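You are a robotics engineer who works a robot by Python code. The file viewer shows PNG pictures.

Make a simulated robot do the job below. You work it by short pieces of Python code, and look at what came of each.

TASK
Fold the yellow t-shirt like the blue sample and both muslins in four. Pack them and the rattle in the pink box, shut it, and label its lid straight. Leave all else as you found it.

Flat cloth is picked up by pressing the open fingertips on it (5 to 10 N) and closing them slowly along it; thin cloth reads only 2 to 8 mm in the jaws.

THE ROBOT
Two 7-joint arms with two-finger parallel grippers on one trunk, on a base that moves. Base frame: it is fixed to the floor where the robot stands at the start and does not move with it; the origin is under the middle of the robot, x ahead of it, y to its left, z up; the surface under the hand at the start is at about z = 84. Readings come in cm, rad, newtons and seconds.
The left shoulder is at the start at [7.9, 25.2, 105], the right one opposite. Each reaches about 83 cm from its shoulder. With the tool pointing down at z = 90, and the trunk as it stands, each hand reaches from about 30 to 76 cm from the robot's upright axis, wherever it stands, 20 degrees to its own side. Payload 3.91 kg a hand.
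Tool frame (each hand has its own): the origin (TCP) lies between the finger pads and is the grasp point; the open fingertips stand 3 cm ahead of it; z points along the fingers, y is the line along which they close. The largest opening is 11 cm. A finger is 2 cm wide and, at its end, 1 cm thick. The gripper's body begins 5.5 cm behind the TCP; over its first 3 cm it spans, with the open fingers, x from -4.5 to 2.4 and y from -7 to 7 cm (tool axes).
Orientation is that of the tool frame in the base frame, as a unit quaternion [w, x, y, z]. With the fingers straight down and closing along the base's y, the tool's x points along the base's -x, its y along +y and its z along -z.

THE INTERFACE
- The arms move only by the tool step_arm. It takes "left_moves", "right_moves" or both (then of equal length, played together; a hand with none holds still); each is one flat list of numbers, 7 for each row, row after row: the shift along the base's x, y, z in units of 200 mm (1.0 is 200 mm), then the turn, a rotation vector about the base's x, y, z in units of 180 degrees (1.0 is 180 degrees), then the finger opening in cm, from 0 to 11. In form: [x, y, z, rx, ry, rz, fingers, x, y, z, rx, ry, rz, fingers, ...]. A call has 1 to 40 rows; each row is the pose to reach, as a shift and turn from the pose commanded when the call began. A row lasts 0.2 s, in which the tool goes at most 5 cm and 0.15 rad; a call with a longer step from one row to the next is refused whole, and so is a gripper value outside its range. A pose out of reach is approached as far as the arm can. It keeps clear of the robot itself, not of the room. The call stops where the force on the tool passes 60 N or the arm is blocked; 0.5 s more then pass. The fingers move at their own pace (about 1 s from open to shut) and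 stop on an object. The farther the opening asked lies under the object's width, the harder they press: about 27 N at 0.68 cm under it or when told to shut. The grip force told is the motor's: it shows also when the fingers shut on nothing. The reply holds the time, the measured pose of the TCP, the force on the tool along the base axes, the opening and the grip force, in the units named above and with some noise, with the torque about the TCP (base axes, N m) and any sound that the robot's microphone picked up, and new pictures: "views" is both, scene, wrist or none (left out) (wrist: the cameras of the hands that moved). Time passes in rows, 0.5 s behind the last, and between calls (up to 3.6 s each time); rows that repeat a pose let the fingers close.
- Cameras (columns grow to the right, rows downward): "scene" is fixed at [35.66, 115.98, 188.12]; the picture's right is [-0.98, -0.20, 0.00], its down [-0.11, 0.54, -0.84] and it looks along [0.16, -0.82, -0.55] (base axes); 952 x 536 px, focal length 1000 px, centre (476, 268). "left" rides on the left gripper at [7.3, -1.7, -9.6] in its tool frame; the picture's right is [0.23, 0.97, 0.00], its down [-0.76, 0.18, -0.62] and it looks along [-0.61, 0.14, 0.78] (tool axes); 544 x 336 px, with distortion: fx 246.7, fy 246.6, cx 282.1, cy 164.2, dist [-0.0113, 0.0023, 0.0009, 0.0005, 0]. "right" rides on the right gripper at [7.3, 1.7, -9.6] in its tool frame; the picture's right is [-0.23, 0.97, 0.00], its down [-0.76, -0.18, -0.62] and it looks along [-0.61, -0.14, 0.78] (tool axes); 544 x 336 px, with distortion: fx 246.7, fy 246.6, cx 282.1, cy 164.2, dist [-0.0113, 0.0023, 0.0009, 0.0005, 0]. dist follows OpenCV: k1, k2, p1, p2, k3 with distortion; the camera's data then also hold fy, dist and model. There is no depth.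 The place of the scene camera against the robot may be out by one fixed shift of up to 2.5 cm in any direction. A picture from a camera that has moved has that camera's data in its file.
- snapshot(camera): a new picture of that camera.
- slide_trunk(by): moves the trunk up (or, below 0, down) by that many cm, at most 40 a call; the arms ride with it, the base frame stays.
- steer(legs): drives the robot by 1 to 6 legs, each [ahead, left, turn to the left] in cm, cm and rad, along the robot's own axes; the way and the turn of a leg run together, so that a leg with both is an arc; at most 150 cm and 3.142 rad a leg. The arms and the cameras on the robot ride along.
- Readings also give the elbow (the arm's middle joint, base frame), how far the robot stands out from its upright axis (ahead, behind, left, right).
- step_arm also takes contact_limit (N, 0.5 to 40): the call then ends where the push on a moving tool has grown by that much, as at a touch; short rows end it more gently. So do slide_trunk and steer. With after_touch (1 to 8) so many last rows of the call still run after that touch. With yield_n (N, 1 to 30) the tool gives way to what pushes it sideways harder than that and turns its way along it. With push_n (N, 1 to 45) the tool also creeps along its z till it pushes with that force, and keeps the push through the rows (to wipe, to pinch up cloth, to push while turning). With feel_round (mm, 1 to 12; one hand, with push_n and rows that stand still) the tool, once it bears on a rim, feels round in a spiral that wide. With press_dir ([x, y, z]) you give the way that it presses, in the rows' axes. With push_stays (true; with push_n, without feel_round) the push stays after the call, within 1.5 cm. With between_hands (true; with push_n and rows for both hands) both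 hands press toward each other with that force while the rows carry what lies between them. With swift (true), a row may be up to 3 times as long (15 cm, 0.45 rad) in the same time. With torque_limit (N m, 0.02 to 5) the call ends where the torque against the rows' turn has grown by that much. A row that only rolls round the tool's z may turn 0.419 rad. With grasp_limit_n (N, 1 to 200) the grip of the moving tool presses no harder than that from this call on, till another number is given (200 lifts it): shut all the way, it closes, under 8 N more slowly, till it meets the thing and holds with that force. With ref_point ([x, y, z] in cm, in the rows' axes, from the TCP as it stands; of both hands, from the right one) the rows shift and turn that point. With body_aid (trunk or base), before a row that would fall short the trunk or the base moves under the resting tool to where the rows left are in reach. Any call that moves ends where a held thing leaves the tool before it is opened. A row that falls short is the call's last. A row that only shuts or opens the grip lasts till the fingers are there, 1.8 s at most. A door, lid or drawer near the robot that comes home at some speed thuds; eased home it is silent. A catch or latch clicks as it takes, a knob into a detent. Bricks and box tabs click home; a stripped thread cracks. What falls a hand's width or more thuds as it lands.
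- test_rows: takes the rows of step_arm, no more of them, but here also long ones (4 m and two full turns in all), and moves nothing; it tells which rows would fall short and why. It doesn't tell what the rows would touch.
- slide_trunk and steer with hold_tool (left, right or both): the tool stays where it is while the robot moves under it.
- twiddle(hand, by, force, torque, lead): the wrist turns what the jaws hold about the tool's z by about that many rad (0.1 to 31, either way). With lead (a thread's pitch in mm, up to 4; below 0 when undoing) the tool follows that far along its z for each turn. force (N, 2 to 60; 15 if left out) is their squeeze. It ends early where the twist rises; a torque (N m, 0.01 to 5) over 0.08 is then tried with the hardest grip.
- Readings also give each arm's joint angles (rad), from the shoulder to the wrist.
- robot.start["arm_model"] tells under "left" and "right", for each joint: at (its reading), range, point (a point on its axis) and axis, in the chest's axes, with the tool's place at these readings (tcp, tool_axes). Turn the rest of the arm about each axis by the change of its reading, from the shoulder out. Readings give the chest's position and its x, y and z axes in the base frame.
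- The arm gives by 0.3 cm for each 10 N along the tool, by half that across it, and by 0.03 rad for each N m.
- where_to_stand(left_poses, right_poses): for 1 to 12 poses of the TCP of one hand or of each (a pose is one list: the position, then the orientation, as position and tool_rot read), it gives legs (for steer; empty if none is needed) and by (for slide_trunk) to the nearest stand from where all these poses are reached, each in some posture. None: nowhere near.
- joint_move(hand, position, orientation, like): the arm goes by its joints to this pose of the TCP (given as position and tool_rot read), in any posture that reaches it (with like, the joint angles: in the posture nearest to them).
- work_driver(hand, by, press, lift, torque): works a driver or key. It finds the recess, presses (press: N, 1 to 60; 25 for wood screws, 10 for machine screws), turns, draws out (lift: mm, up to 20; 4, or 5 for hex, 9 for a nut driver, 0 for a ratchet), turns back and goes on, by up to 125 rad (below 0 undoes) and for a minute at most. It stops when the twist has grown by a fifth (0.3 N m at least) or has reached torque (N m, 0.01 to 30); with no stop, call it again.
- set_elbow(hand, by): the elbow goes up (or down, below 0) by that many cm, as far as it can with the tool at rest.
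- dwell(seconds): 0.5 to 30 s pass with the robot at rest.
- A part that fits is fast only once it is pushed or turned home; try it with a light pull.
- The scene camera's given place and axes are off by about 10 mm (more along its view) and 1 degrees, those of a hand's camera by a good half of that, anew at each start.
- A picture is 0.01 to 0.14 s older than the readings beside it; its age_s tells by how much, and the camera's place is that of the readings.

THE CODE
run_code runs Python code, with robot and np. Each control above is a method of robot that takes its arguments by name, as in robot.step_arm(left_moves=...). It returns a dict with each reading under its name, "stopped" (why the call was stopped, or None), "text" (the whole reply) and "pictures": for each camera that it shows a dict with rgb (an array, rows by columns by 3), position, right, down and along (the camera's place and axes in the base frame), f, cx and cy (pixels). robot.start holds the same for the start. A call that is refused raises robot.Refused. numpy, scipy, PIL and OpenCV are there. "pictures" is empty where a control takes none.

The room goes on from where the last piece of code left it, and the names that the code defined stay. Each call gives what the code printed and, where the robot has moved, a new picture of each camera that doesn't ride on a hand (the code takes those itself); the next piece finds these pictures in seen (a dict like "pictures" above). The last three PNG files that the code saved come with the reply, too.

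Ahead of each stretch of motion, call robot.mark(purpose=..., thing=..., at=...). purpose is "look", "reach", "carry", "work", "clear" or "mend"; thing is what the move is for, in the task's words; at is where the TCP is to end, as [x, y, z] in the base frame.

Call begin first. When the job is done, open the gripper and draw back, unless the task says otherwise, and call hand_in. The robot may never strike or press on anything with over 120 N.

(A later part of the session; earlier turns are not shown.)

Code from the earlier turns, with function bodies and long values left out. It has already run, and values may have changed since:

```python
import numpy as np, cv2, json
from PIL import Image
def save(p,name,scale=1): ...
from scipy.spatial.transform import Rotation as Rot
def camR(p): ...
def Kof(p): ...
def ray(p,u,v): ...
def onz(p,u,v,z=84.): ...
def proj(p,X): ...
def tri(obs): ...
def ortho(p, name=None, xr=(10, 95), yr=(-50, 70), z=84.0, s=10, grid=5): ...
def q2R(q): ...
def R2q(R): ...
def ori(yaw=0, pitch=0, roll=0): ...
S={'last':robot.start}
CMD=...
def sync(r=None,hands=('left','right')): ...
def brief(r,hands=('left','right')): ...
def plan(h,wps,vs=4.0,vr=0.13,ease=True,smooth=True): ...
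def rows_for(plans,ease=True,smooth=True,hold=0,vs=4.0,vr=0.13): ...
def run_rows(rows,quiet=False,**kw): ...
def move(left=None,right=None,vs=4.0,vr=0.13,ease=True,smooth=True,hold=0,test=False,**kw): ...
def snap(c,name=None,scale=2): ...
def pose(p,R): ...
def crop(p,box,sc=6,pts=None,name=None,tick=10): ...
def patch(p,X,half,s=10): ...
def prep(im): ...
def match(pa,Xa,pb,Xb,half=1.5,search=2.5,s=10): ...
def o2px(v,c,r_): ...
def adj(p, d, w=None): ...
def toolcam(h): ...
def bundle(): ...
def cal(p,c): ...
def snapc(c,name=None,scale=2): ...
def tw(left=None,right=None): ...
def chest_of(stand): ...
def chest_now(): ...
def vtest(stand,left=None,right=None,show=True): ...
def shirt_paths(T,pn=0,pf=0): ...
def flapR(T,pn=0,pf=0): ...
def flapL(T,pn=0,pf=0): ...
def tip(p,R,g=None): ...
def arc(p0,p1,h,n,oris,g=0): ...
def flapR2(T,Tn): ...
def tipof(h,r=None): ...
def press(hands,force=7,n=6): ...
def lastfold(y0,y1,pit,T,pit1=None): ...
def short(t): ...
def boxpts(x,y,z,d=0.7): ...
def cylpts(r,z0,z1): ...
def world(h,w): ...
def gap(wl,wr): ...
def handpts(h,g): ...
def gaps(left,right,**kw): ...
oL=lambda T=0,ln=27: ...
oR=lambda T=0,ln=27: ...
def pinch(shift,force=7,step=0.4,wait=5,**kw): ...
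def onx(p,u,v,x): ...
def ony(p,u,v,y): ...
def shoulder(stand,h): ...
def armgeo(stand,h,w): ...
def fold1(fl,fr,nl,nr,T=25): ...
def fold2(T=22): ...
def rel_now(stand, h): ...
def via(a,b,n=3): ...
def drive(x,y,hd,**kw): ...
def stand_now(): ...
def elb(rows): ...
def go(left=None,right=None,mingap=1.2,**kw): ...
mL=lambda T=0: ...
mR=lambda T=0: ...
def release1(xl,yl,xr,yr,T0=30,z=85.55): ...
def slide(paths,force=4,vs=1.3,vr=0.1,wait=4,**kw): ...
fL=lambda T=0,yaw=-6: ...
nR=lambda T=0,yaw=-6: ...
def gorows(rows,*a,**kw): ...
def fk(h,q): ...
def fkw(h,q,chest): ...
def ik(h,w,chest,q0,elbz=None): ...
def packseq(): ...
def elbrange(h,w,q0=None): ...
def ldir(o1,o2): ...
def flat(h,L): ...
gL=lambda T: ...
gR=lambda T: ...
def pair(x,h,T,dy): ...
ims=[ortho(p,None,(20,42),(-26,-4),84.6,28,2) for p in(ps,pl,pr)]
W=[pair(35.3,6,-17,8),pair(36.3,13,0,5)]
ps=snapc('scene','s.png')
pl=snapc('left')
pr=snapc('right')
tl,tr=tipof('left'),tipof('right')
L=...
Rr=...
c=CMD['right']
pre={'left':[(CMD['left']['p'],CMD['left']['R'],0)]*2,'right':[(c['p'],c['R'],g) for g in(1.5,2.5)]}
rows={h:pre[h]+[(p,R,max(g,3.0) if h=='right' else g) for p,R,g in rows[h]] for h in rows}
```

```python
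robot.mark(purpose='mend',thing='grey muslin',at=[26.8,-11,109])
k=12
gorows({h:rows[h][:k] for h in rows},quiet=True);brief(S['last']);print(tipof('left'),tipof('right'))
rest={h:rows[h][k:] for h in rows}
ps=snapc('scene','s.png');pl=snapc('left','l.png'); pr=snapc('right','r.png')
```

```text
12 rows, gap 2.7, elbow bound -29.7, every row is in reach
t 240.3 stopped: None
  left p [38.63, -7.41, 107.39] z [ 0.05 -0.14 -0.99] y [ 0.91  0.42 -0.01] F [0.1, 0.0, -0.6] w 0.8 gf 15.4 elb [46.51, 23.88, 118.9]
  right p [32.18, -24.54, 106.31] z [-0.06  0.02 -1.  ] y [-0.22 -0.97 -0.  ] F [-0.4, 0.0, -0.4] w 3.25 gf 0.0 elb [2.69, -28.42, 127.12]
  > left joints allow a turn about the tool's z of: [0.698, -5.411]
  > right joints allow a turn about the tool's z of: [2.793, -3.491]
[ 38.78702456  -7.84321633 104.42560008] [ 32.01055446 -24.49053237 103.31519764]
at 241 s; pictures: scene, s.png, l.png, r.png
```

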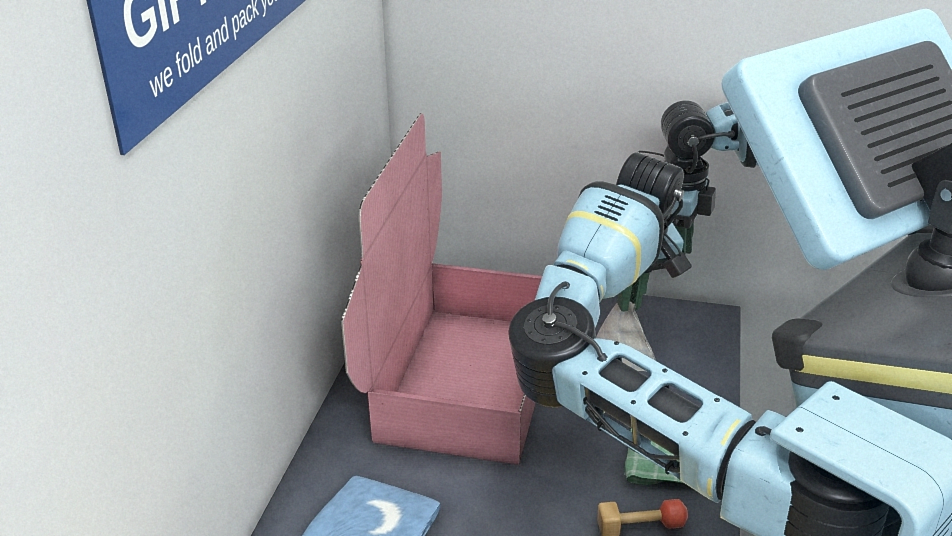

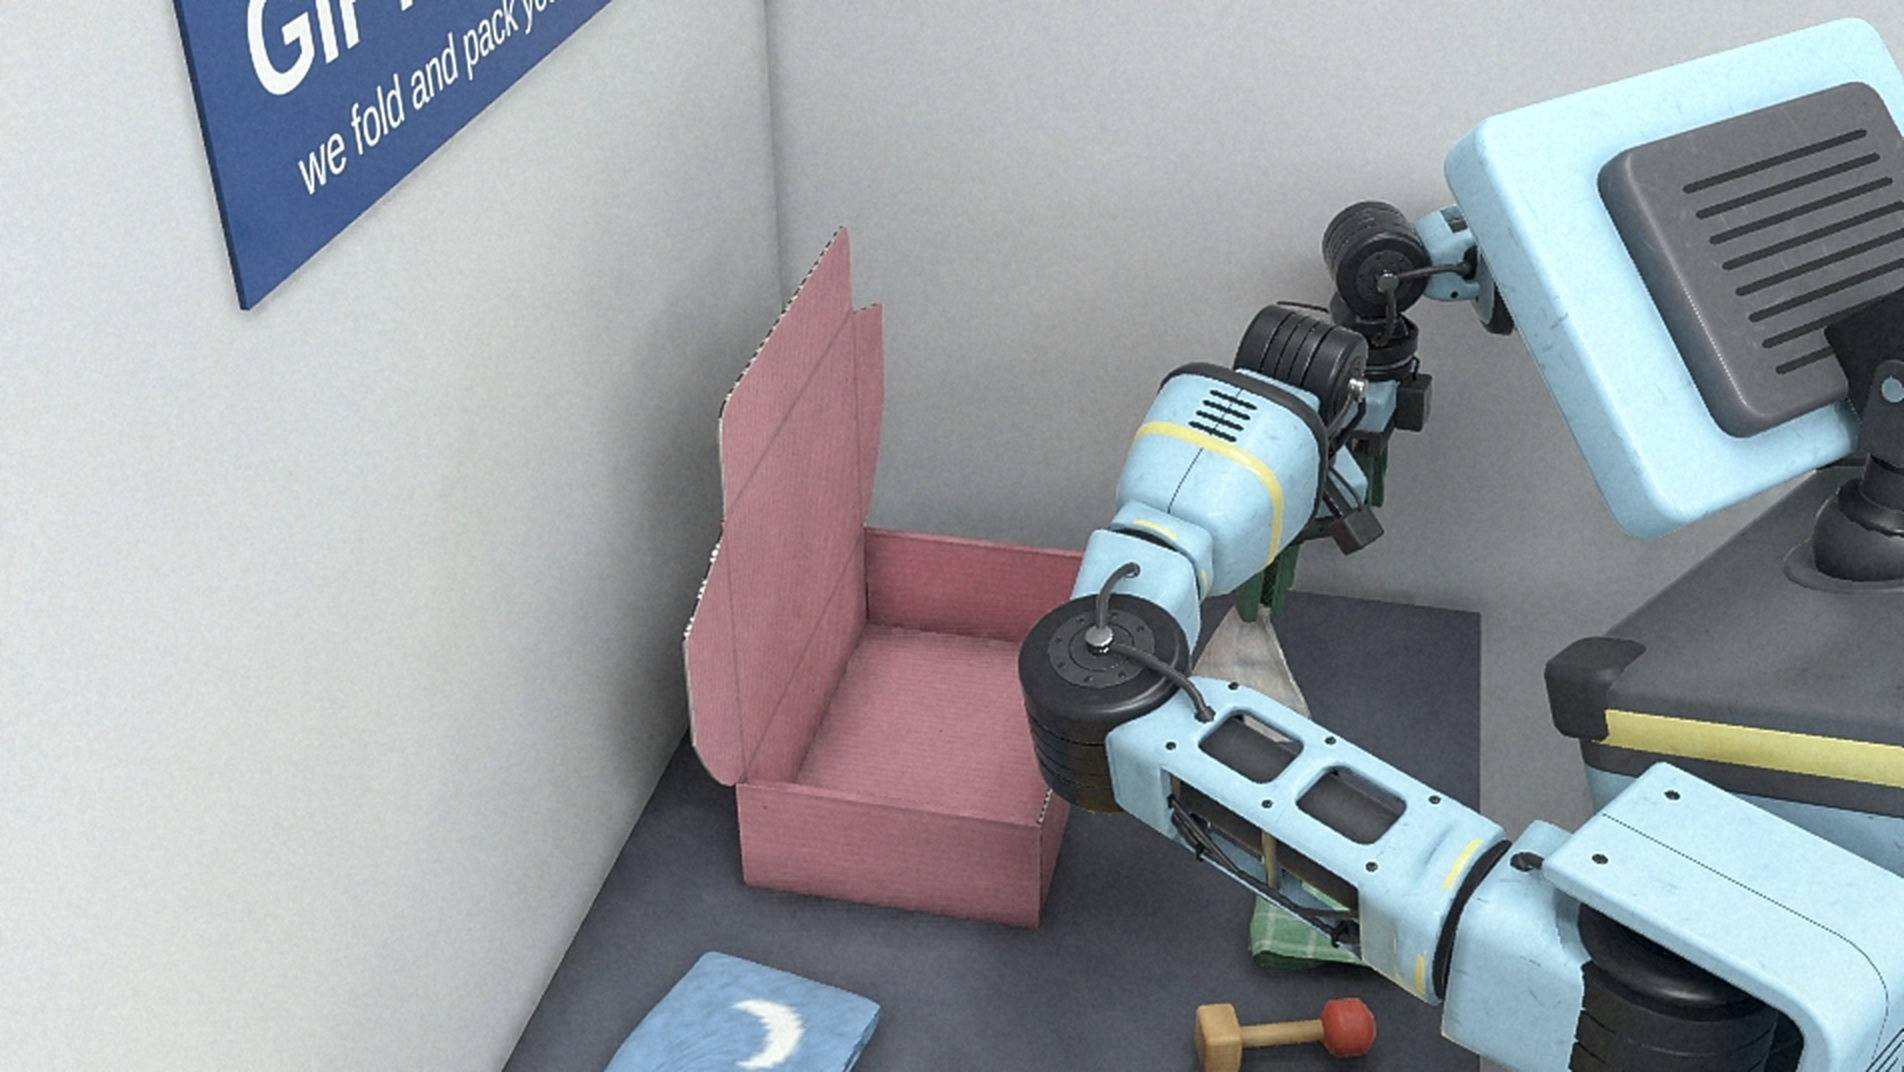

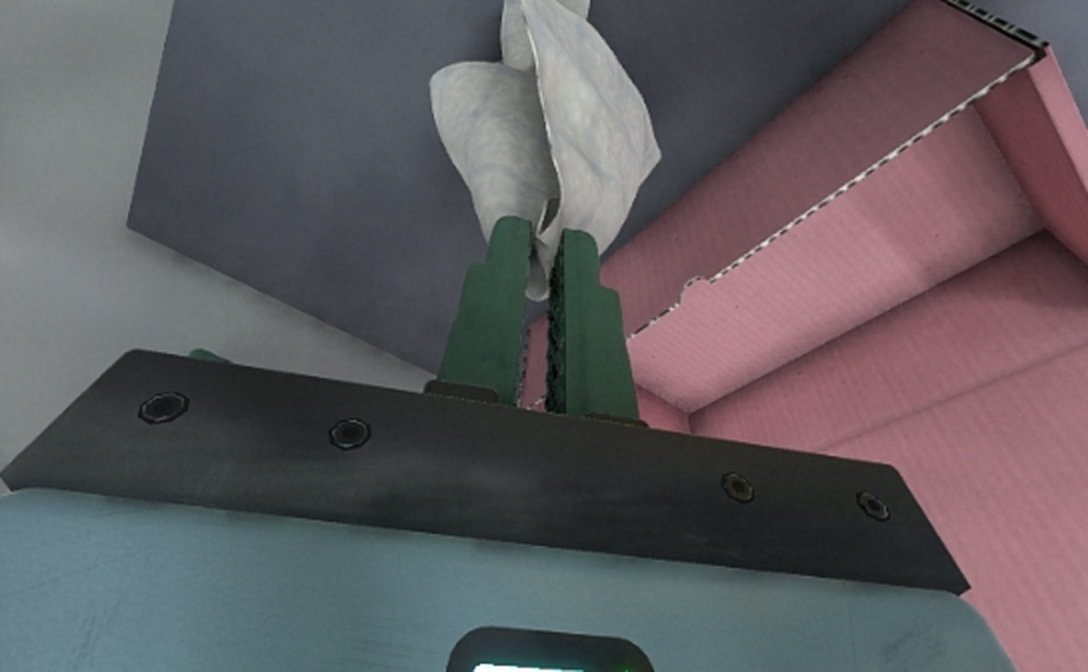

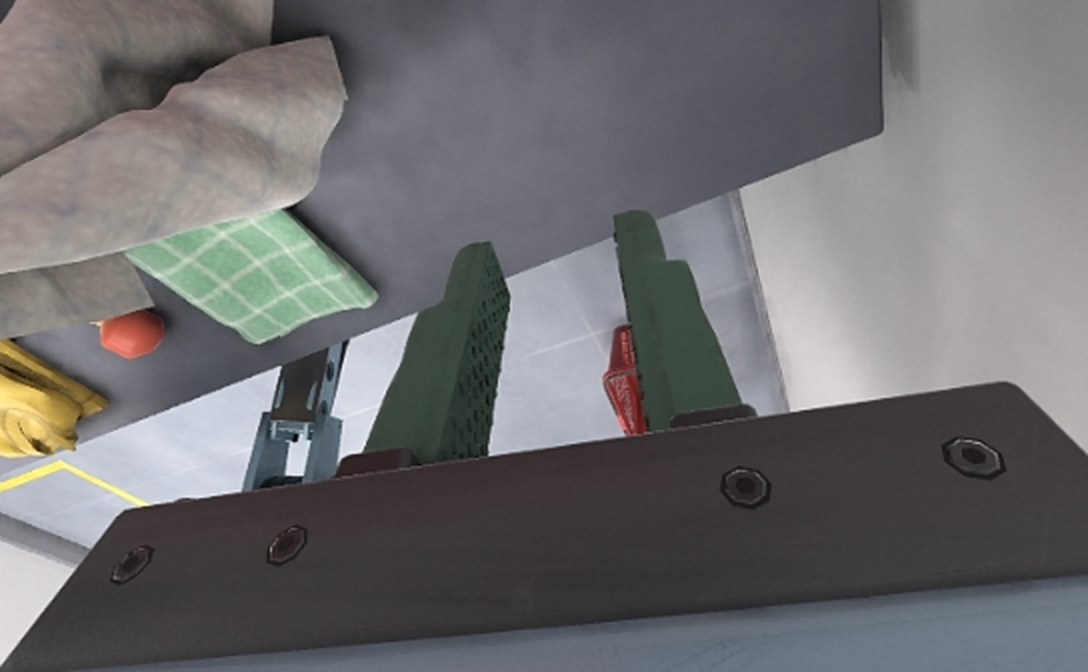

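```python
n=len(rest['left'])
rest['left']=[(p+np.array([0,0,4*min(1,(i+1)/12)]),R,g) for i,(p,R,g) in enumerate(rest['left'])]
gorows({h:rest[h]+[rest[h][-1]] for h in rest},quiet=True);brief(S['last']);print(tipof('left'),tipof('right'))
ps=snapc('scene','s.png');pl=snapc('left','l.png'); pr=snapc('right','r.png')
```

```text
26 rows, gap 4.0, elbow bound -32.6, every row is in reach
t 246.7 stopped: None
  left p [43.03, -8.94, 119.6] z [ 0.   -0.01 -1.  ] y [-0.    1.   -0.01] F [0.0, -0.1, 0.0] w 0.8 gf 16.3 elb [41.5, 20.6, 129.39]
  right p [26.66, -11.05, 108.66] z [ 0.74  0.01 -0.67] y [-0.01  1.    0.  ] F [-0.3, 0.1, 0.2] w 3.25 gf 0.0 elb [-10.31, -31.89, 123.91]
  > left joints allow a turn about the tool's z of: [1.396, -4.538]
  > right joints allow a turn about the tool's z of: [5.76, -1.396]
[ 43.030036    -8.95799977 116.600054  ] [ 28.88577636 -11.01589331 106.64884205]
at 247 s; pictures: scene, s.png, l.png, r.png
```

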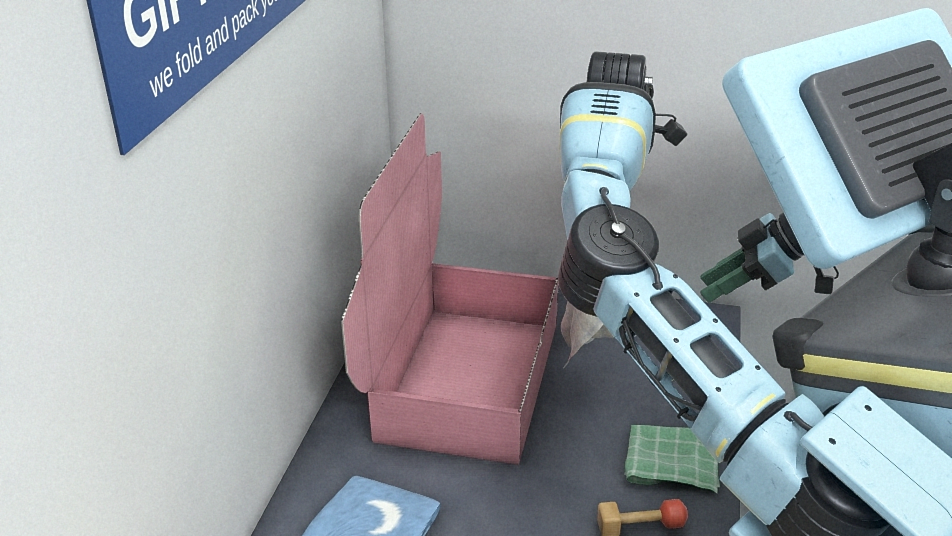

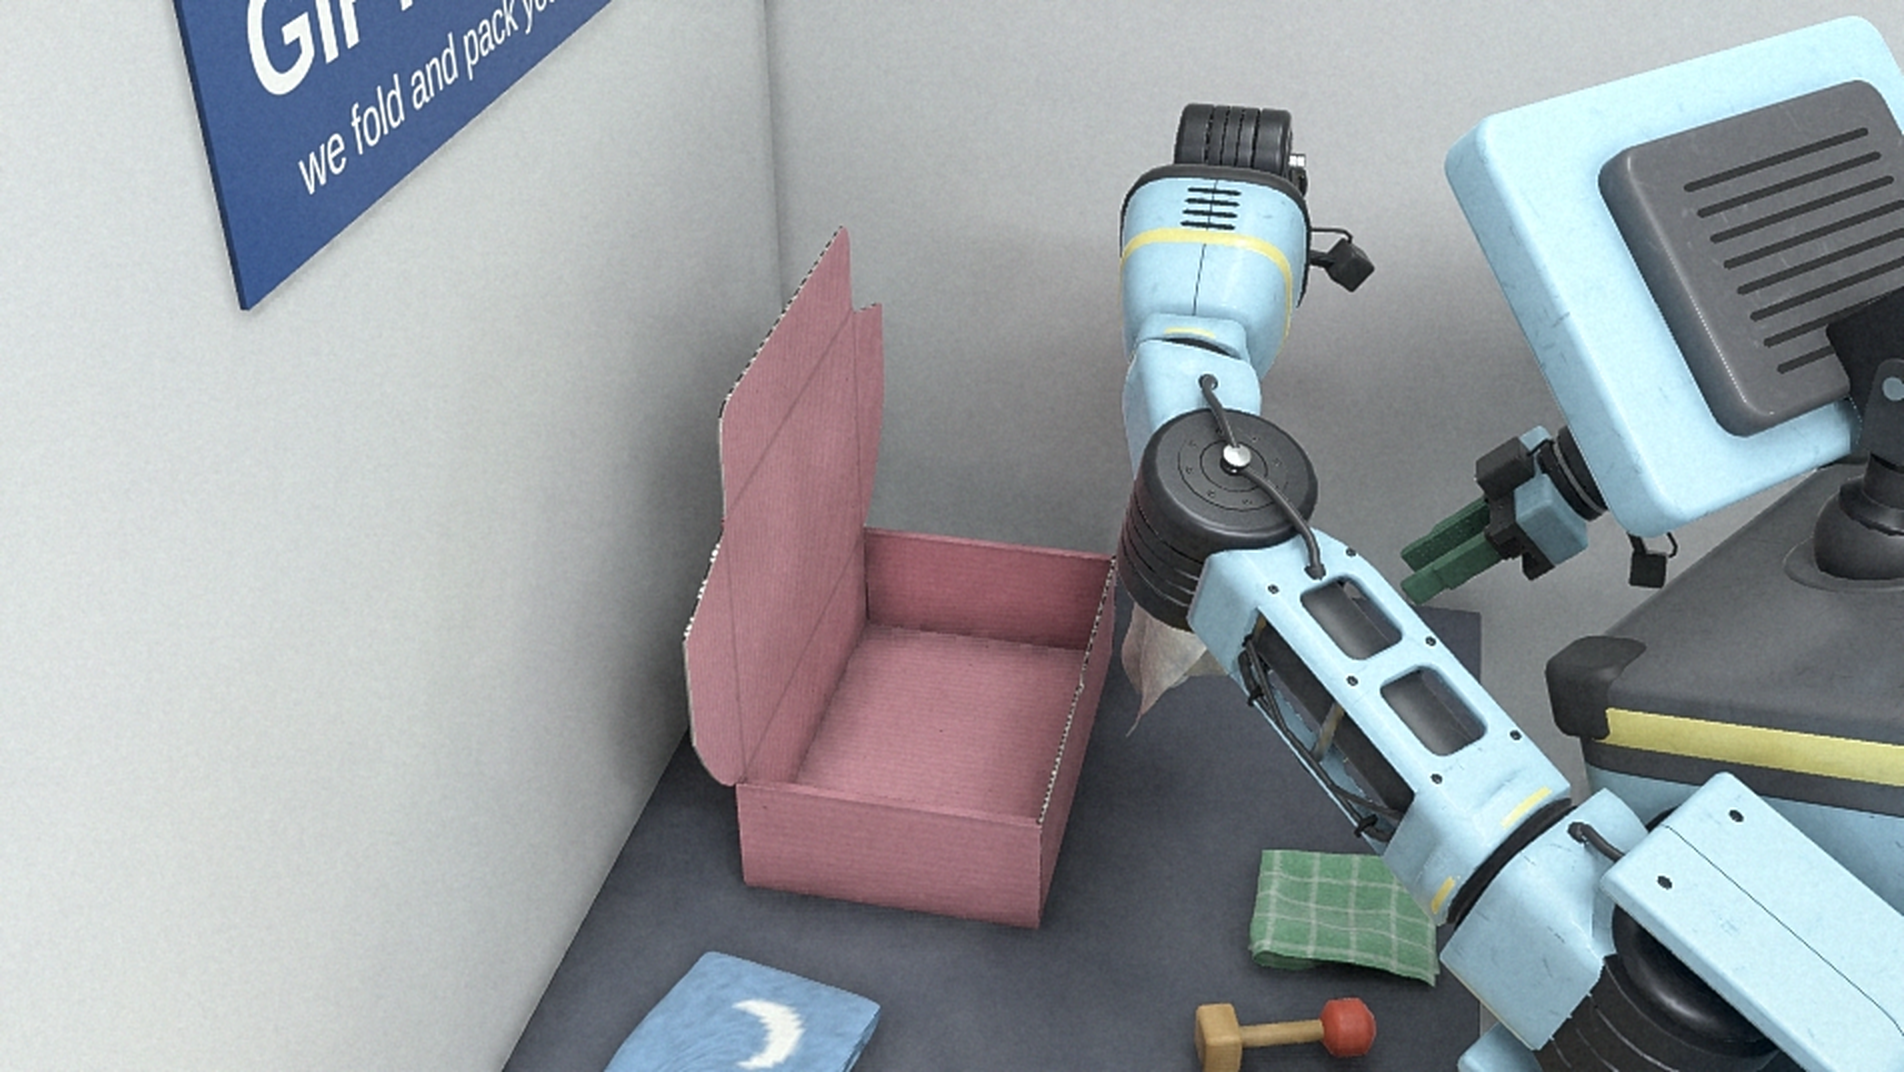

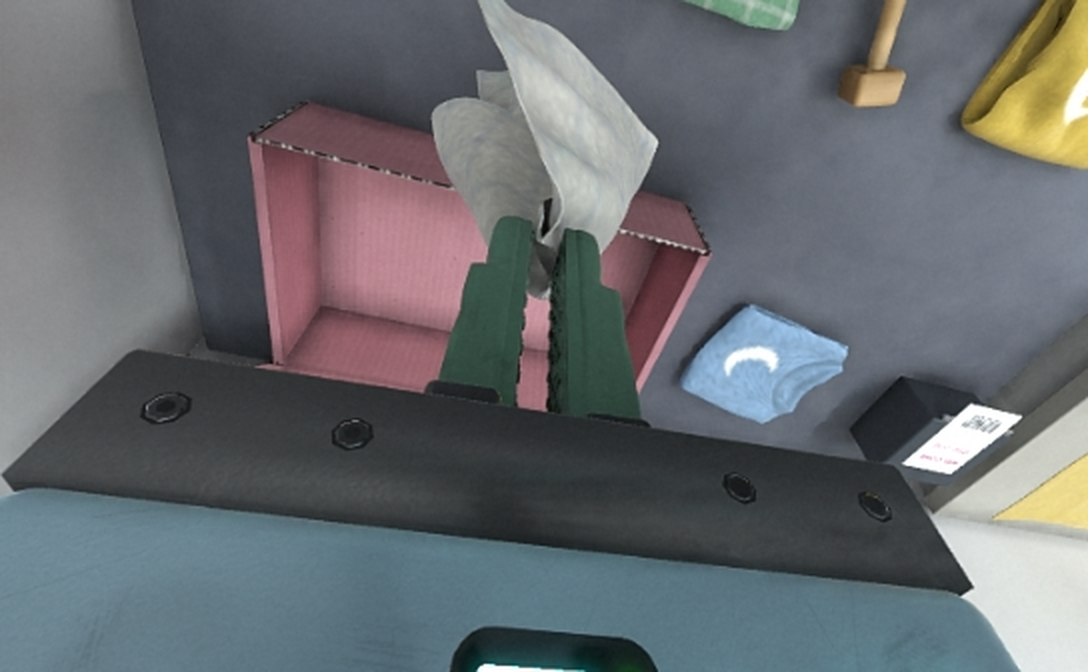

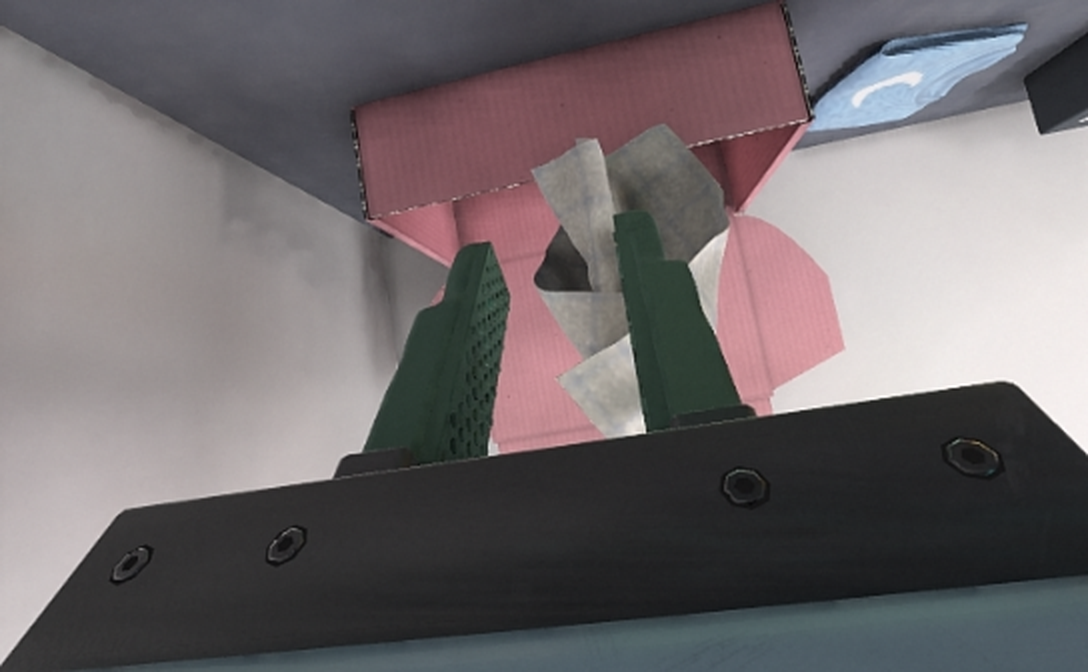

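```python
pl=snapc('left');pr=snapc('right')
a=crop(pl,(205,0,345,160),6);b=crop(pr,(245,60,385,220),6);Image.fromarray(np.hstack([a,b])).save('c.png')
TL=tipof('left');d=ray(pr,278.5,188.5);o=np.array(pr['position'])
for t in range(16,28,2):
    X=o+d*t;print(t,np.round(X,1),round(np.linalg.norm(X-TL),1),np.round(proj(pl,X)[0]))
```

```text
16 [ 31.2 -11.9 109.9] 13.9 [ 269. -151.]
18 [ 33.2 -12.2 110. ] 12.3 [256. -99.]
20 [ 35.1 -12.5 110. ] 10.9 [245. -55.]
22 [ 37.1 -12.9 110. ] 9.7 [236. -17.]
24 [ 39.1 -13.2 110. ] 8.7 [227.  16.]
26 [ 41.1 -13.5 110.1] 8.2 [220.  45.]
at 247 s; pictures: c.png
```

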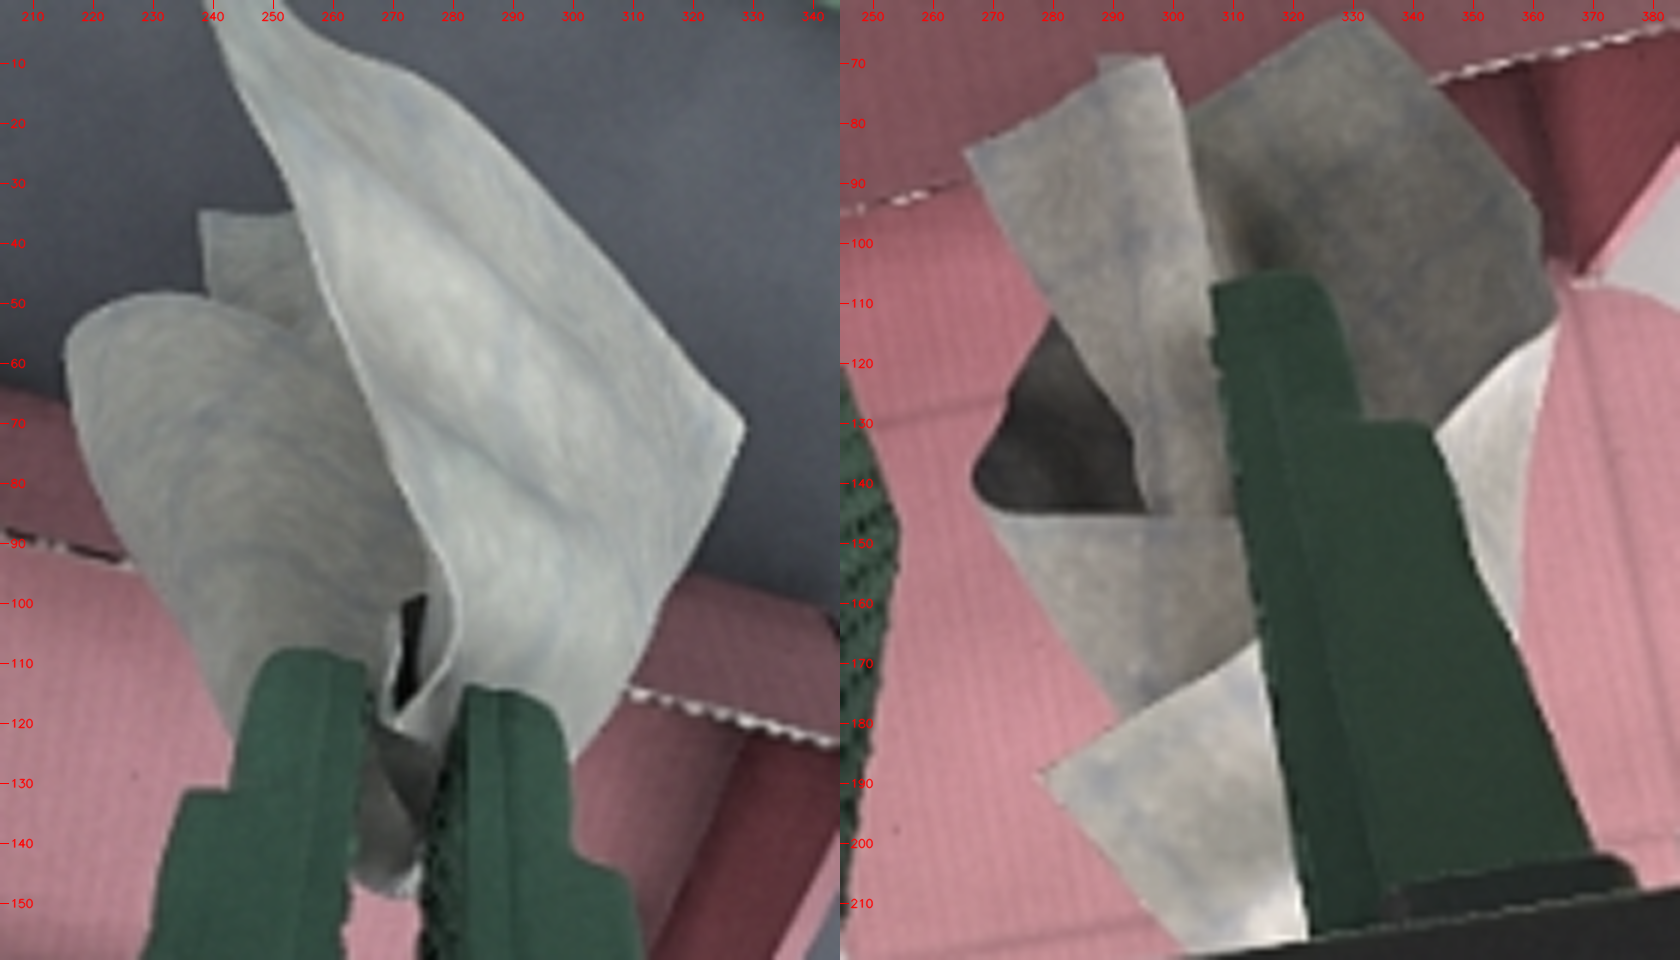

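```python
C,res=tri([(pr,278,188.3),(pl,233,-14)]);print(C,res)
e1=ldir((pr,(278,188.3),(302,218)),(pl,(233,-14),(254,34)));e1*=np.sign(e1[2])
e2=ldir((pr,(278,188.3),(314,167)),(pl,(233,-14),(262,7)));e2*=np.sign(e2[1])
n=np.cross(e2,e1);n/=np.linalg.norm(n)
print(e1,e2,n,np.degrees(np.arccos(e1@e2)))
print(tri([(pr,364,111),(pl,329,71)]))
```

```text
[ 37.31781916 -12.96638236 110.00635809] [array([-0.3,  0.1]), array([0.5, 0.2])]
[0.33857571 0.4237177  0.84013678] [ 0.34417994  0.87230582 -0.34730782] [ 0.89712393 -0.41465528 -0.15241279] 78.79287624008232
(array([ 42.74780382,  -3.20342247, 103.34889596]), [array([-1.1,  0. ]), array([1.1, 0.1])])
at 247 s; pictures: none, as the robot has not moved
```

```python
prA=pr;TLA=tipof('left');RLA=q2R(S['last']['left_tool_rot'])
Q=Rot.from_euler('z',-35,degrees=True);TLn=np.array([43,-9,114.2])
Cn=TLn+Q.apply(C-TLA);E1,E2=Q.apply(e1),Q.apply(e2);print(Cn,E1,E2)
R=ori(30,66,10);x,y,z=R.as_matrix().T;print(z@E2,x@E1,y@Q.apply(n))
robot.mark(purpose='mend',thing='grey muslin',at=[float(v) for v in Cn-z])
go(left=[tip(TLn+[0,0,0.4],ori(-35),0)],right=[tip(Cn-3.2*z-0.6*x+[0,0,0.3],R,3.4)],vr=0.11,hold=1,quiet=True);brief(S['last'])
pl=snapc('left','l.png'); pr=snapc('right','r.png')
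TL=tipof('left');RL=q2R(S['last']['left_tool_rot']);Q=RL*RLA.inv();Cn=TL+Q.apply(C-TLA);print(Cn,proj(pr,Cn),proj(pl,Cn))
```

```text
[ 36.0217121   -9.00708182 107.60630409] [0.52037947 0.15289017 0.84013678] [ 0.78226977  0.51713759 -0.34730782]
0.9982326277531977 -0.9905076547309284 -0.9997628284386244
8 rows, gap 8.2, elbow bound -32.7, every row is in reach
t 249.6 stopped: None
  left p [43.0, -8.91, 117.24] z [ 0.   -0.01 -1.  ] y [ 0.57  0.82 -0.01] F [-0.1, -0.2, 0.0] w 0.8 gf 16.0 elb [42.5, 20.91, 127.8]
  right p [31.47, -12.23, 110.54] z [ 0.75  0.52 -0.4 ] y [-0.5   0.85  0.17] F [-0.2, -0.1, 0.2] w 3.25 gf 0.1 elb [-9.09, -29.18, 132.59]
  > left joints allow a turn about the tool's z of: [0.873, -5.236]
  > right joints allow a turn about the tool's z of: [4.887, -1.396]
[ 36.0455645   -8.97208475 107.6217516 ] [[276.89793675  98.56344405]] [[232.13046248 -14.82256702]]
at 250 s; pictures: scene, l.png, r.png
```

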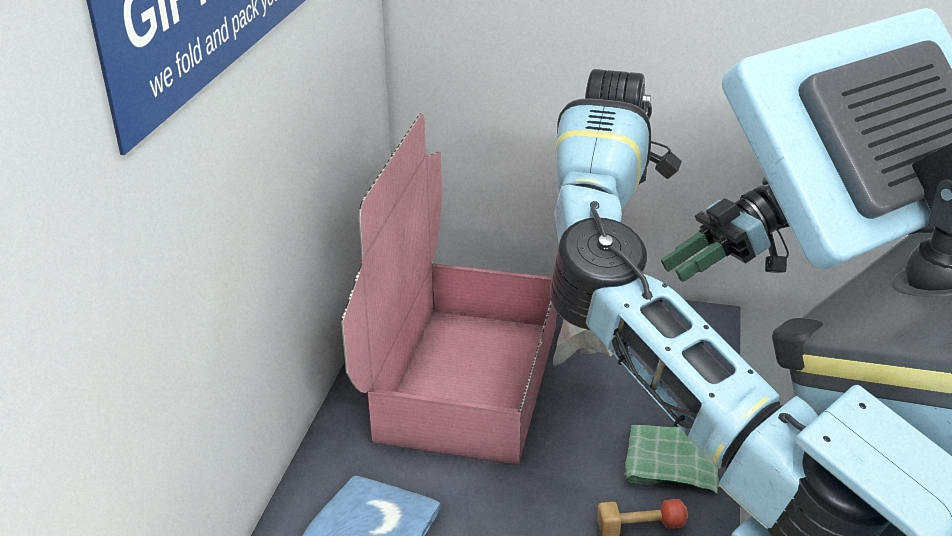

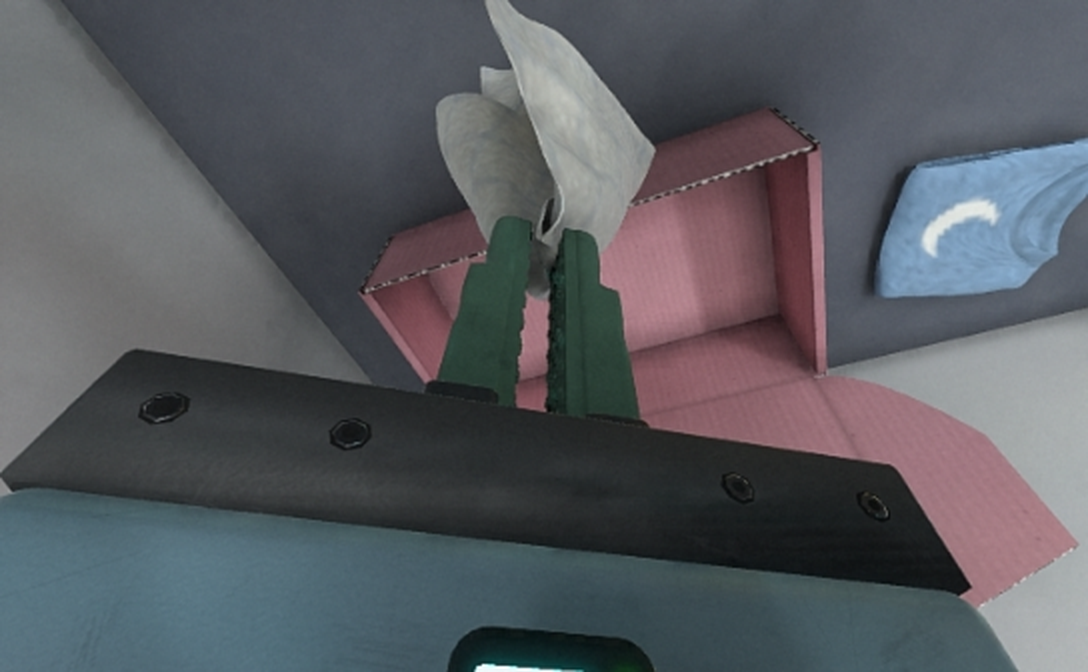

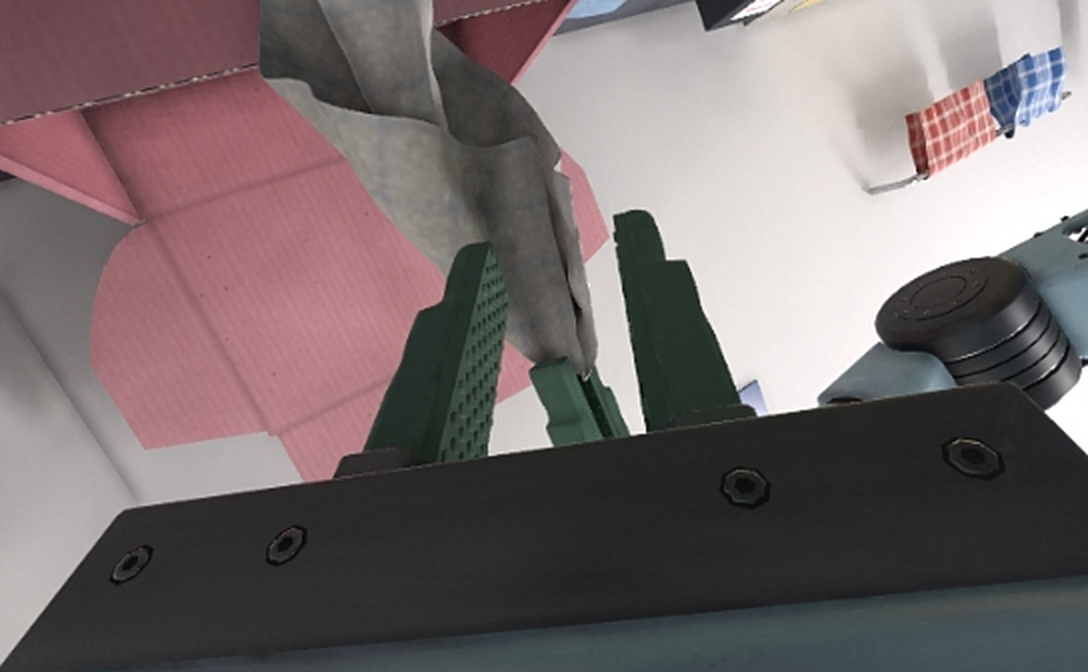

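```python
pl=snapc('left');pr=snapc('right')
a=crop(pl,(205,0,345,160),6);b=crop(pr,(230,40,330,200),6);Image.fromarray(np.hstack([a,b])).save('c.png')
pA=dict(prA);pA['position']=TL+Q.apply(np.array(prA['position'])-TLA)
for k in('right','down','along'):pA[k]=Q.apply(np.array(prA[k]))
print(tri([(pr,284,89),(pA,278,188.3)]),tri([(pr,284,89),(pl,240,-12)]))
```

```text
(array([ 35.55960685,  -8.47636652, 107.4292571 ]), [array([1.1, 2.6]), array([-0.5, -2. ])]) (array([ 36.26954523,  -8.40831832, 107.23678858]), [array([-3.3,  1.9]), array([ 2.3, -3.5])])
at 250 s; pictures: c.png
```

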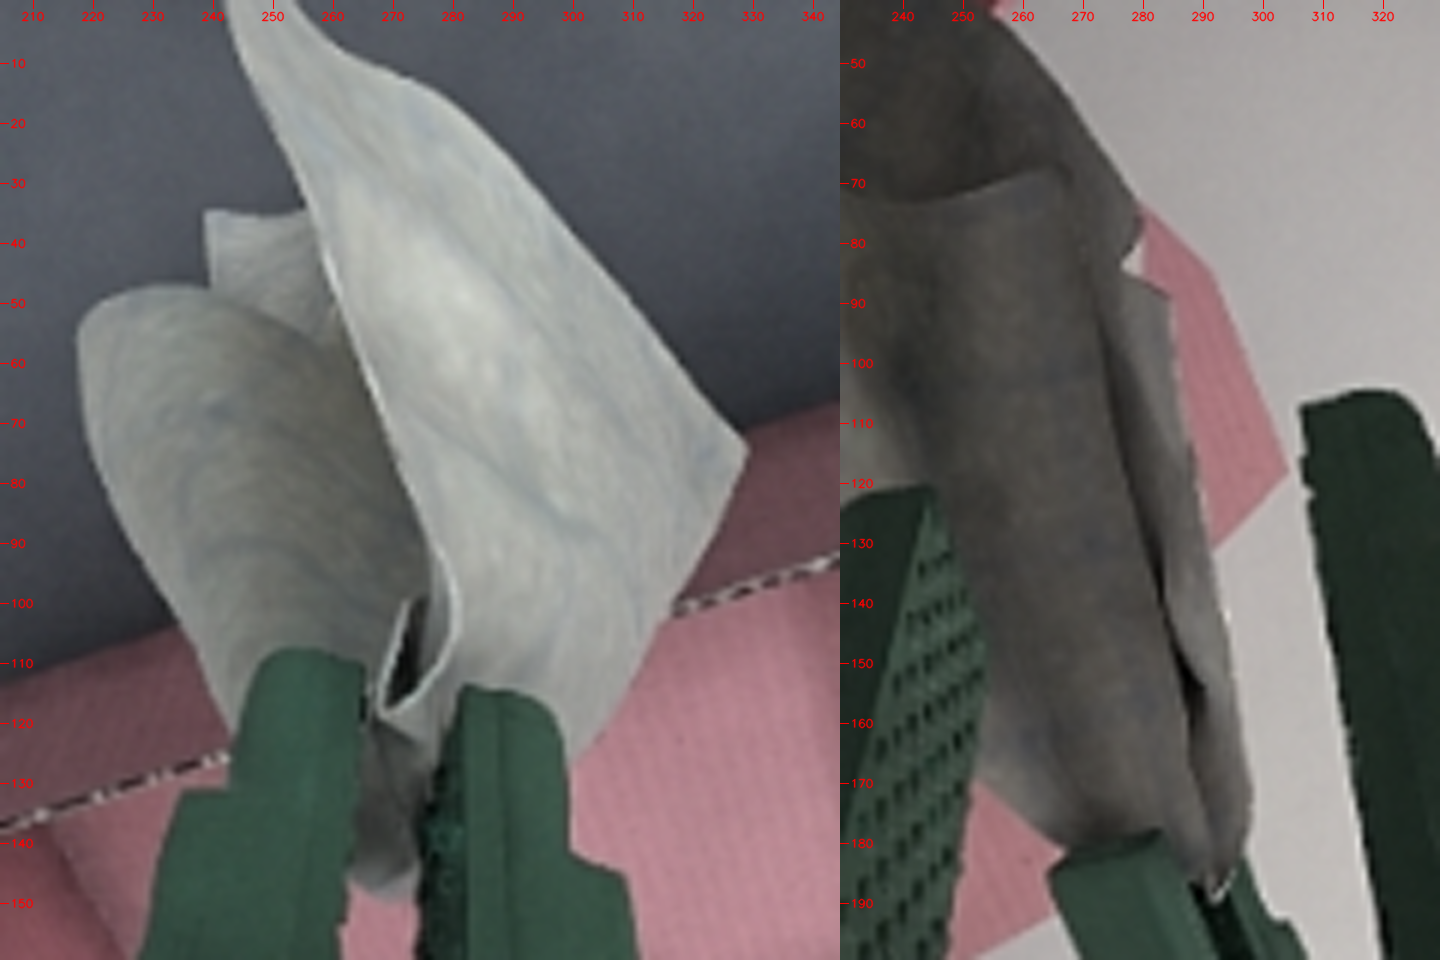

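```python
C2=np.array([35.85,-8.5,107.3])
d=ray(pr,267,68);o=np.array(pr['position'])
for t in range(18,27,2):
    X=o+d*t;print(t,np.round(X,1),round(np.linalg.norm(X-TL),1),np.round(proj(pl,X)[0]))
T=C2+1.9*z-0.7*x+np.array([0,0,0.3])
go(right=[tip(T,R,3.0)],vs=1.8,quiet=True);brief(S['last'],['right']);print(T,tipof('right'))
pl=snapc('left','l.png'); pr2=snapc('right','r.png')
print(proj(pr2,C2))
```

```text
18 [ 37.   -8.4 105.4] 10.7 [250.  -6.]
20 [ 38.8  -7.6 105.1] 10.1 [270.  15.]
22 [ 40.6  -6.8 104.8] 10.0 [288.  34.]
24 [ 42.4  -5.9 104.5] 10.2 [304.  51.]
26 [ 44.1  -5.1 104.1] 10.9 [318.  66.]
4 rows, gap 7.0, elbow bound -32.7, every row is in reach
t 251.1 stopped: None
  right p [35.2, -9.08, 108.34] z [ 0.75  0.52 -0.4 ] y [-0.5   0.85  0.17] F [-0.1, 0.4, 0.2] w 2.95 gf 0.1 elb [-4.7, -30.02, 129.21]
  > right joints allow a turn about the tool's z of: [5.411, -1.396]
[ 37.58818758  -7.46972516 107.4687076 ] [ 37.46207571  -7.51756261 107.13924904]
[[273.08002505 137.50672117]]
at 251 s; pictures: scene, l.png, r.png
```

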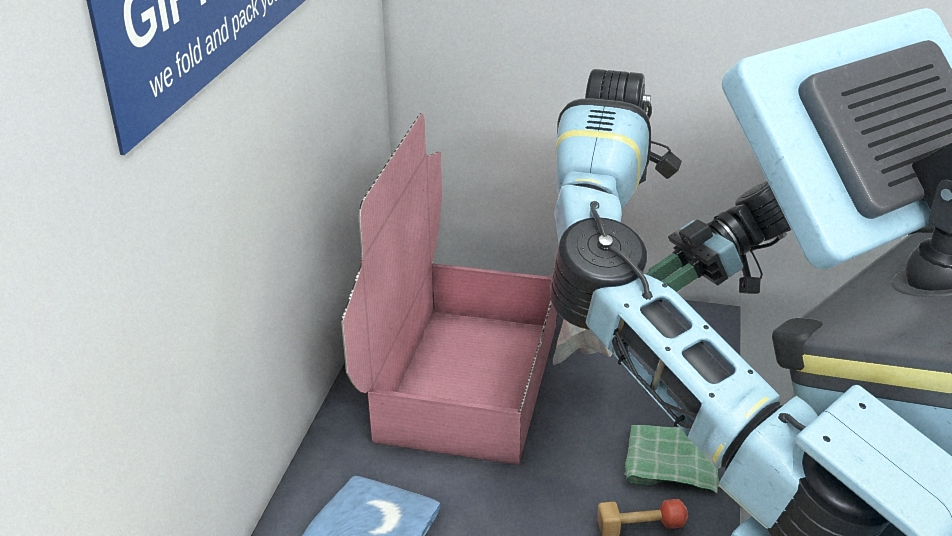

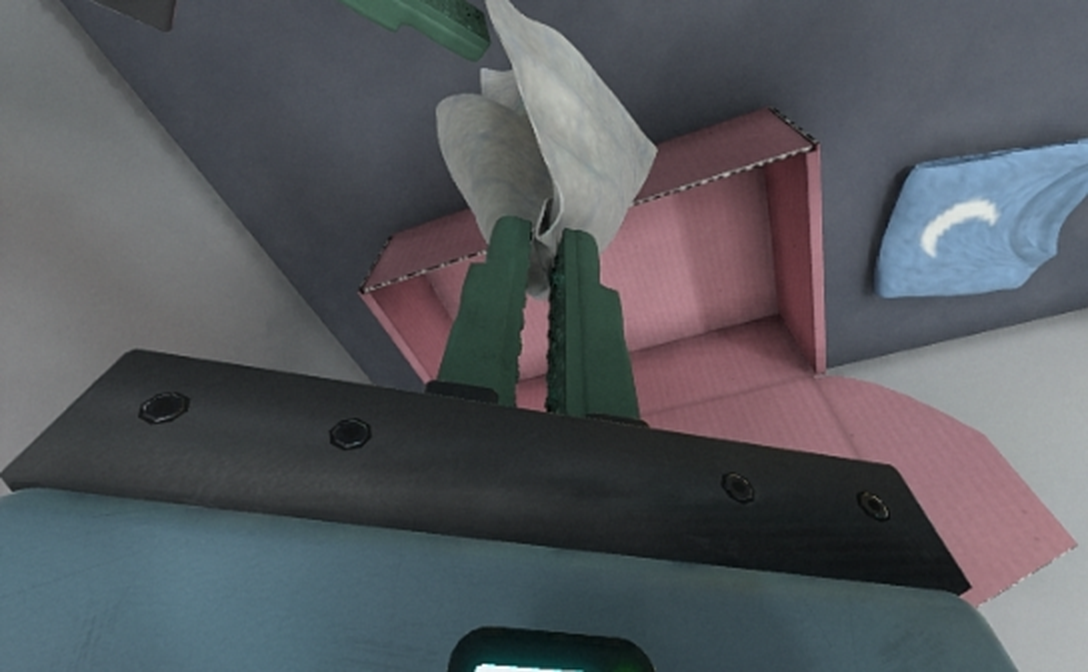

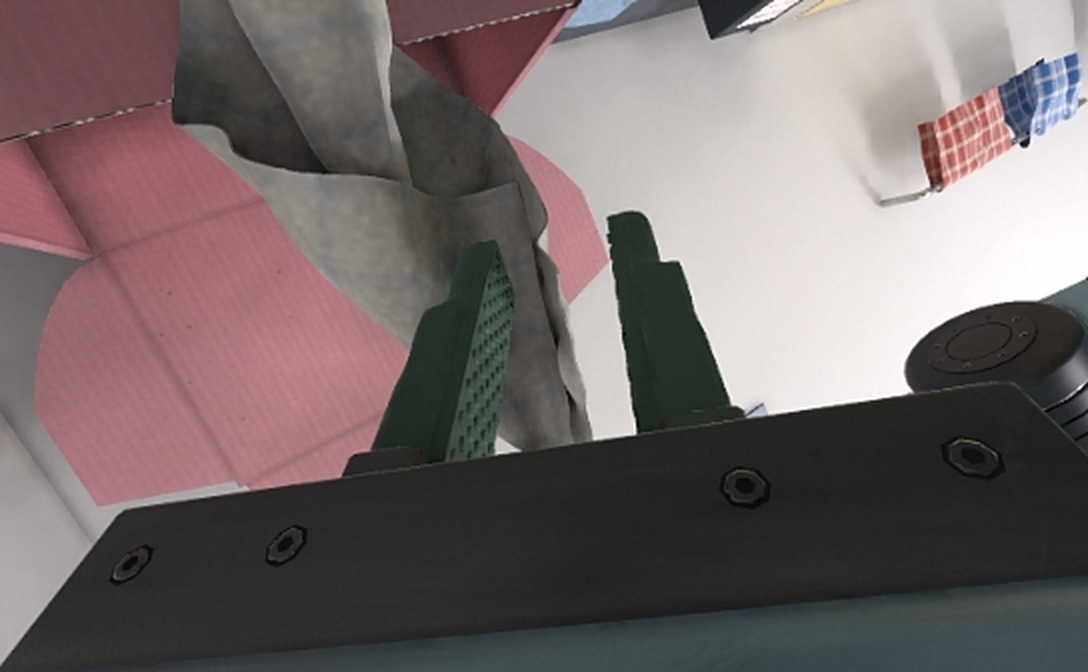

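```python
Xc=tri([(pr2,277.5,134),(pr,284,89),(pA,278,188.3)]);Xn=tri([(pr2,258.5,91.5),(pr,267,68)])
Rr_=q2R(S['last']['right_tool_rot']);tt=tipof('right')
print(Xc,Rr_.inv().apply(Xc[0]-tt));print(Xn,Rr_.inv().apply(Xn[0]-tt))
lc=Rr_.inv().apply(Xc[0]-tt);ln=Rr_.inv().apply(Xn[0]-tt)
if lc[2]<-1.0 and abs(lc[0])<1.5 and ln[2]>0.4:
    c=CMD['right'];r=run_rows({'right':[(c['p'],c['R'],0.)]*2},quiet=True); brief(r); CMD['right']['g']=0
pr3=snapc('right','r.png')
```

```text
(array([ 35.53554423,  -8.41805279, 107.35310887]), [array([-0.2,  3.5]), array([1.6, 1.1]), array([-0.4, -2.9])]) [ 0.69868909  0.2257742  -2.00723733]
(array([ 43.85503606,  -5.24278523, 104.1914544 ]), [array([-0.2, -0.1]), array([0.1, 0.1])]) [-0.25634747 -1.744566    7.1850416 ]
t 252.0 stopped: None
  left p [43.02, -8.9, 117.23] z [ 0.   -0.01 -1.  ] y [ 0.57  0.82 -0.01] F [0.0, -0.1, 0.0] w 0.8 gf 16.1 elb [42.5, 20.91, 127.8]
  right p [35.21, -9.04, 108.29] z [ 0.75  0.52 -0.4 ] y [-0.5   0.85  0.17] F [-0.4, 0.2, 0.2] w 0.17 gf 26.8 elb [-4.69, -30.11, 129.22]
  > right joints allow a turn about the tool's z of: [5.411, -1.396]
at 252 s; pictures: scene, r.png
```

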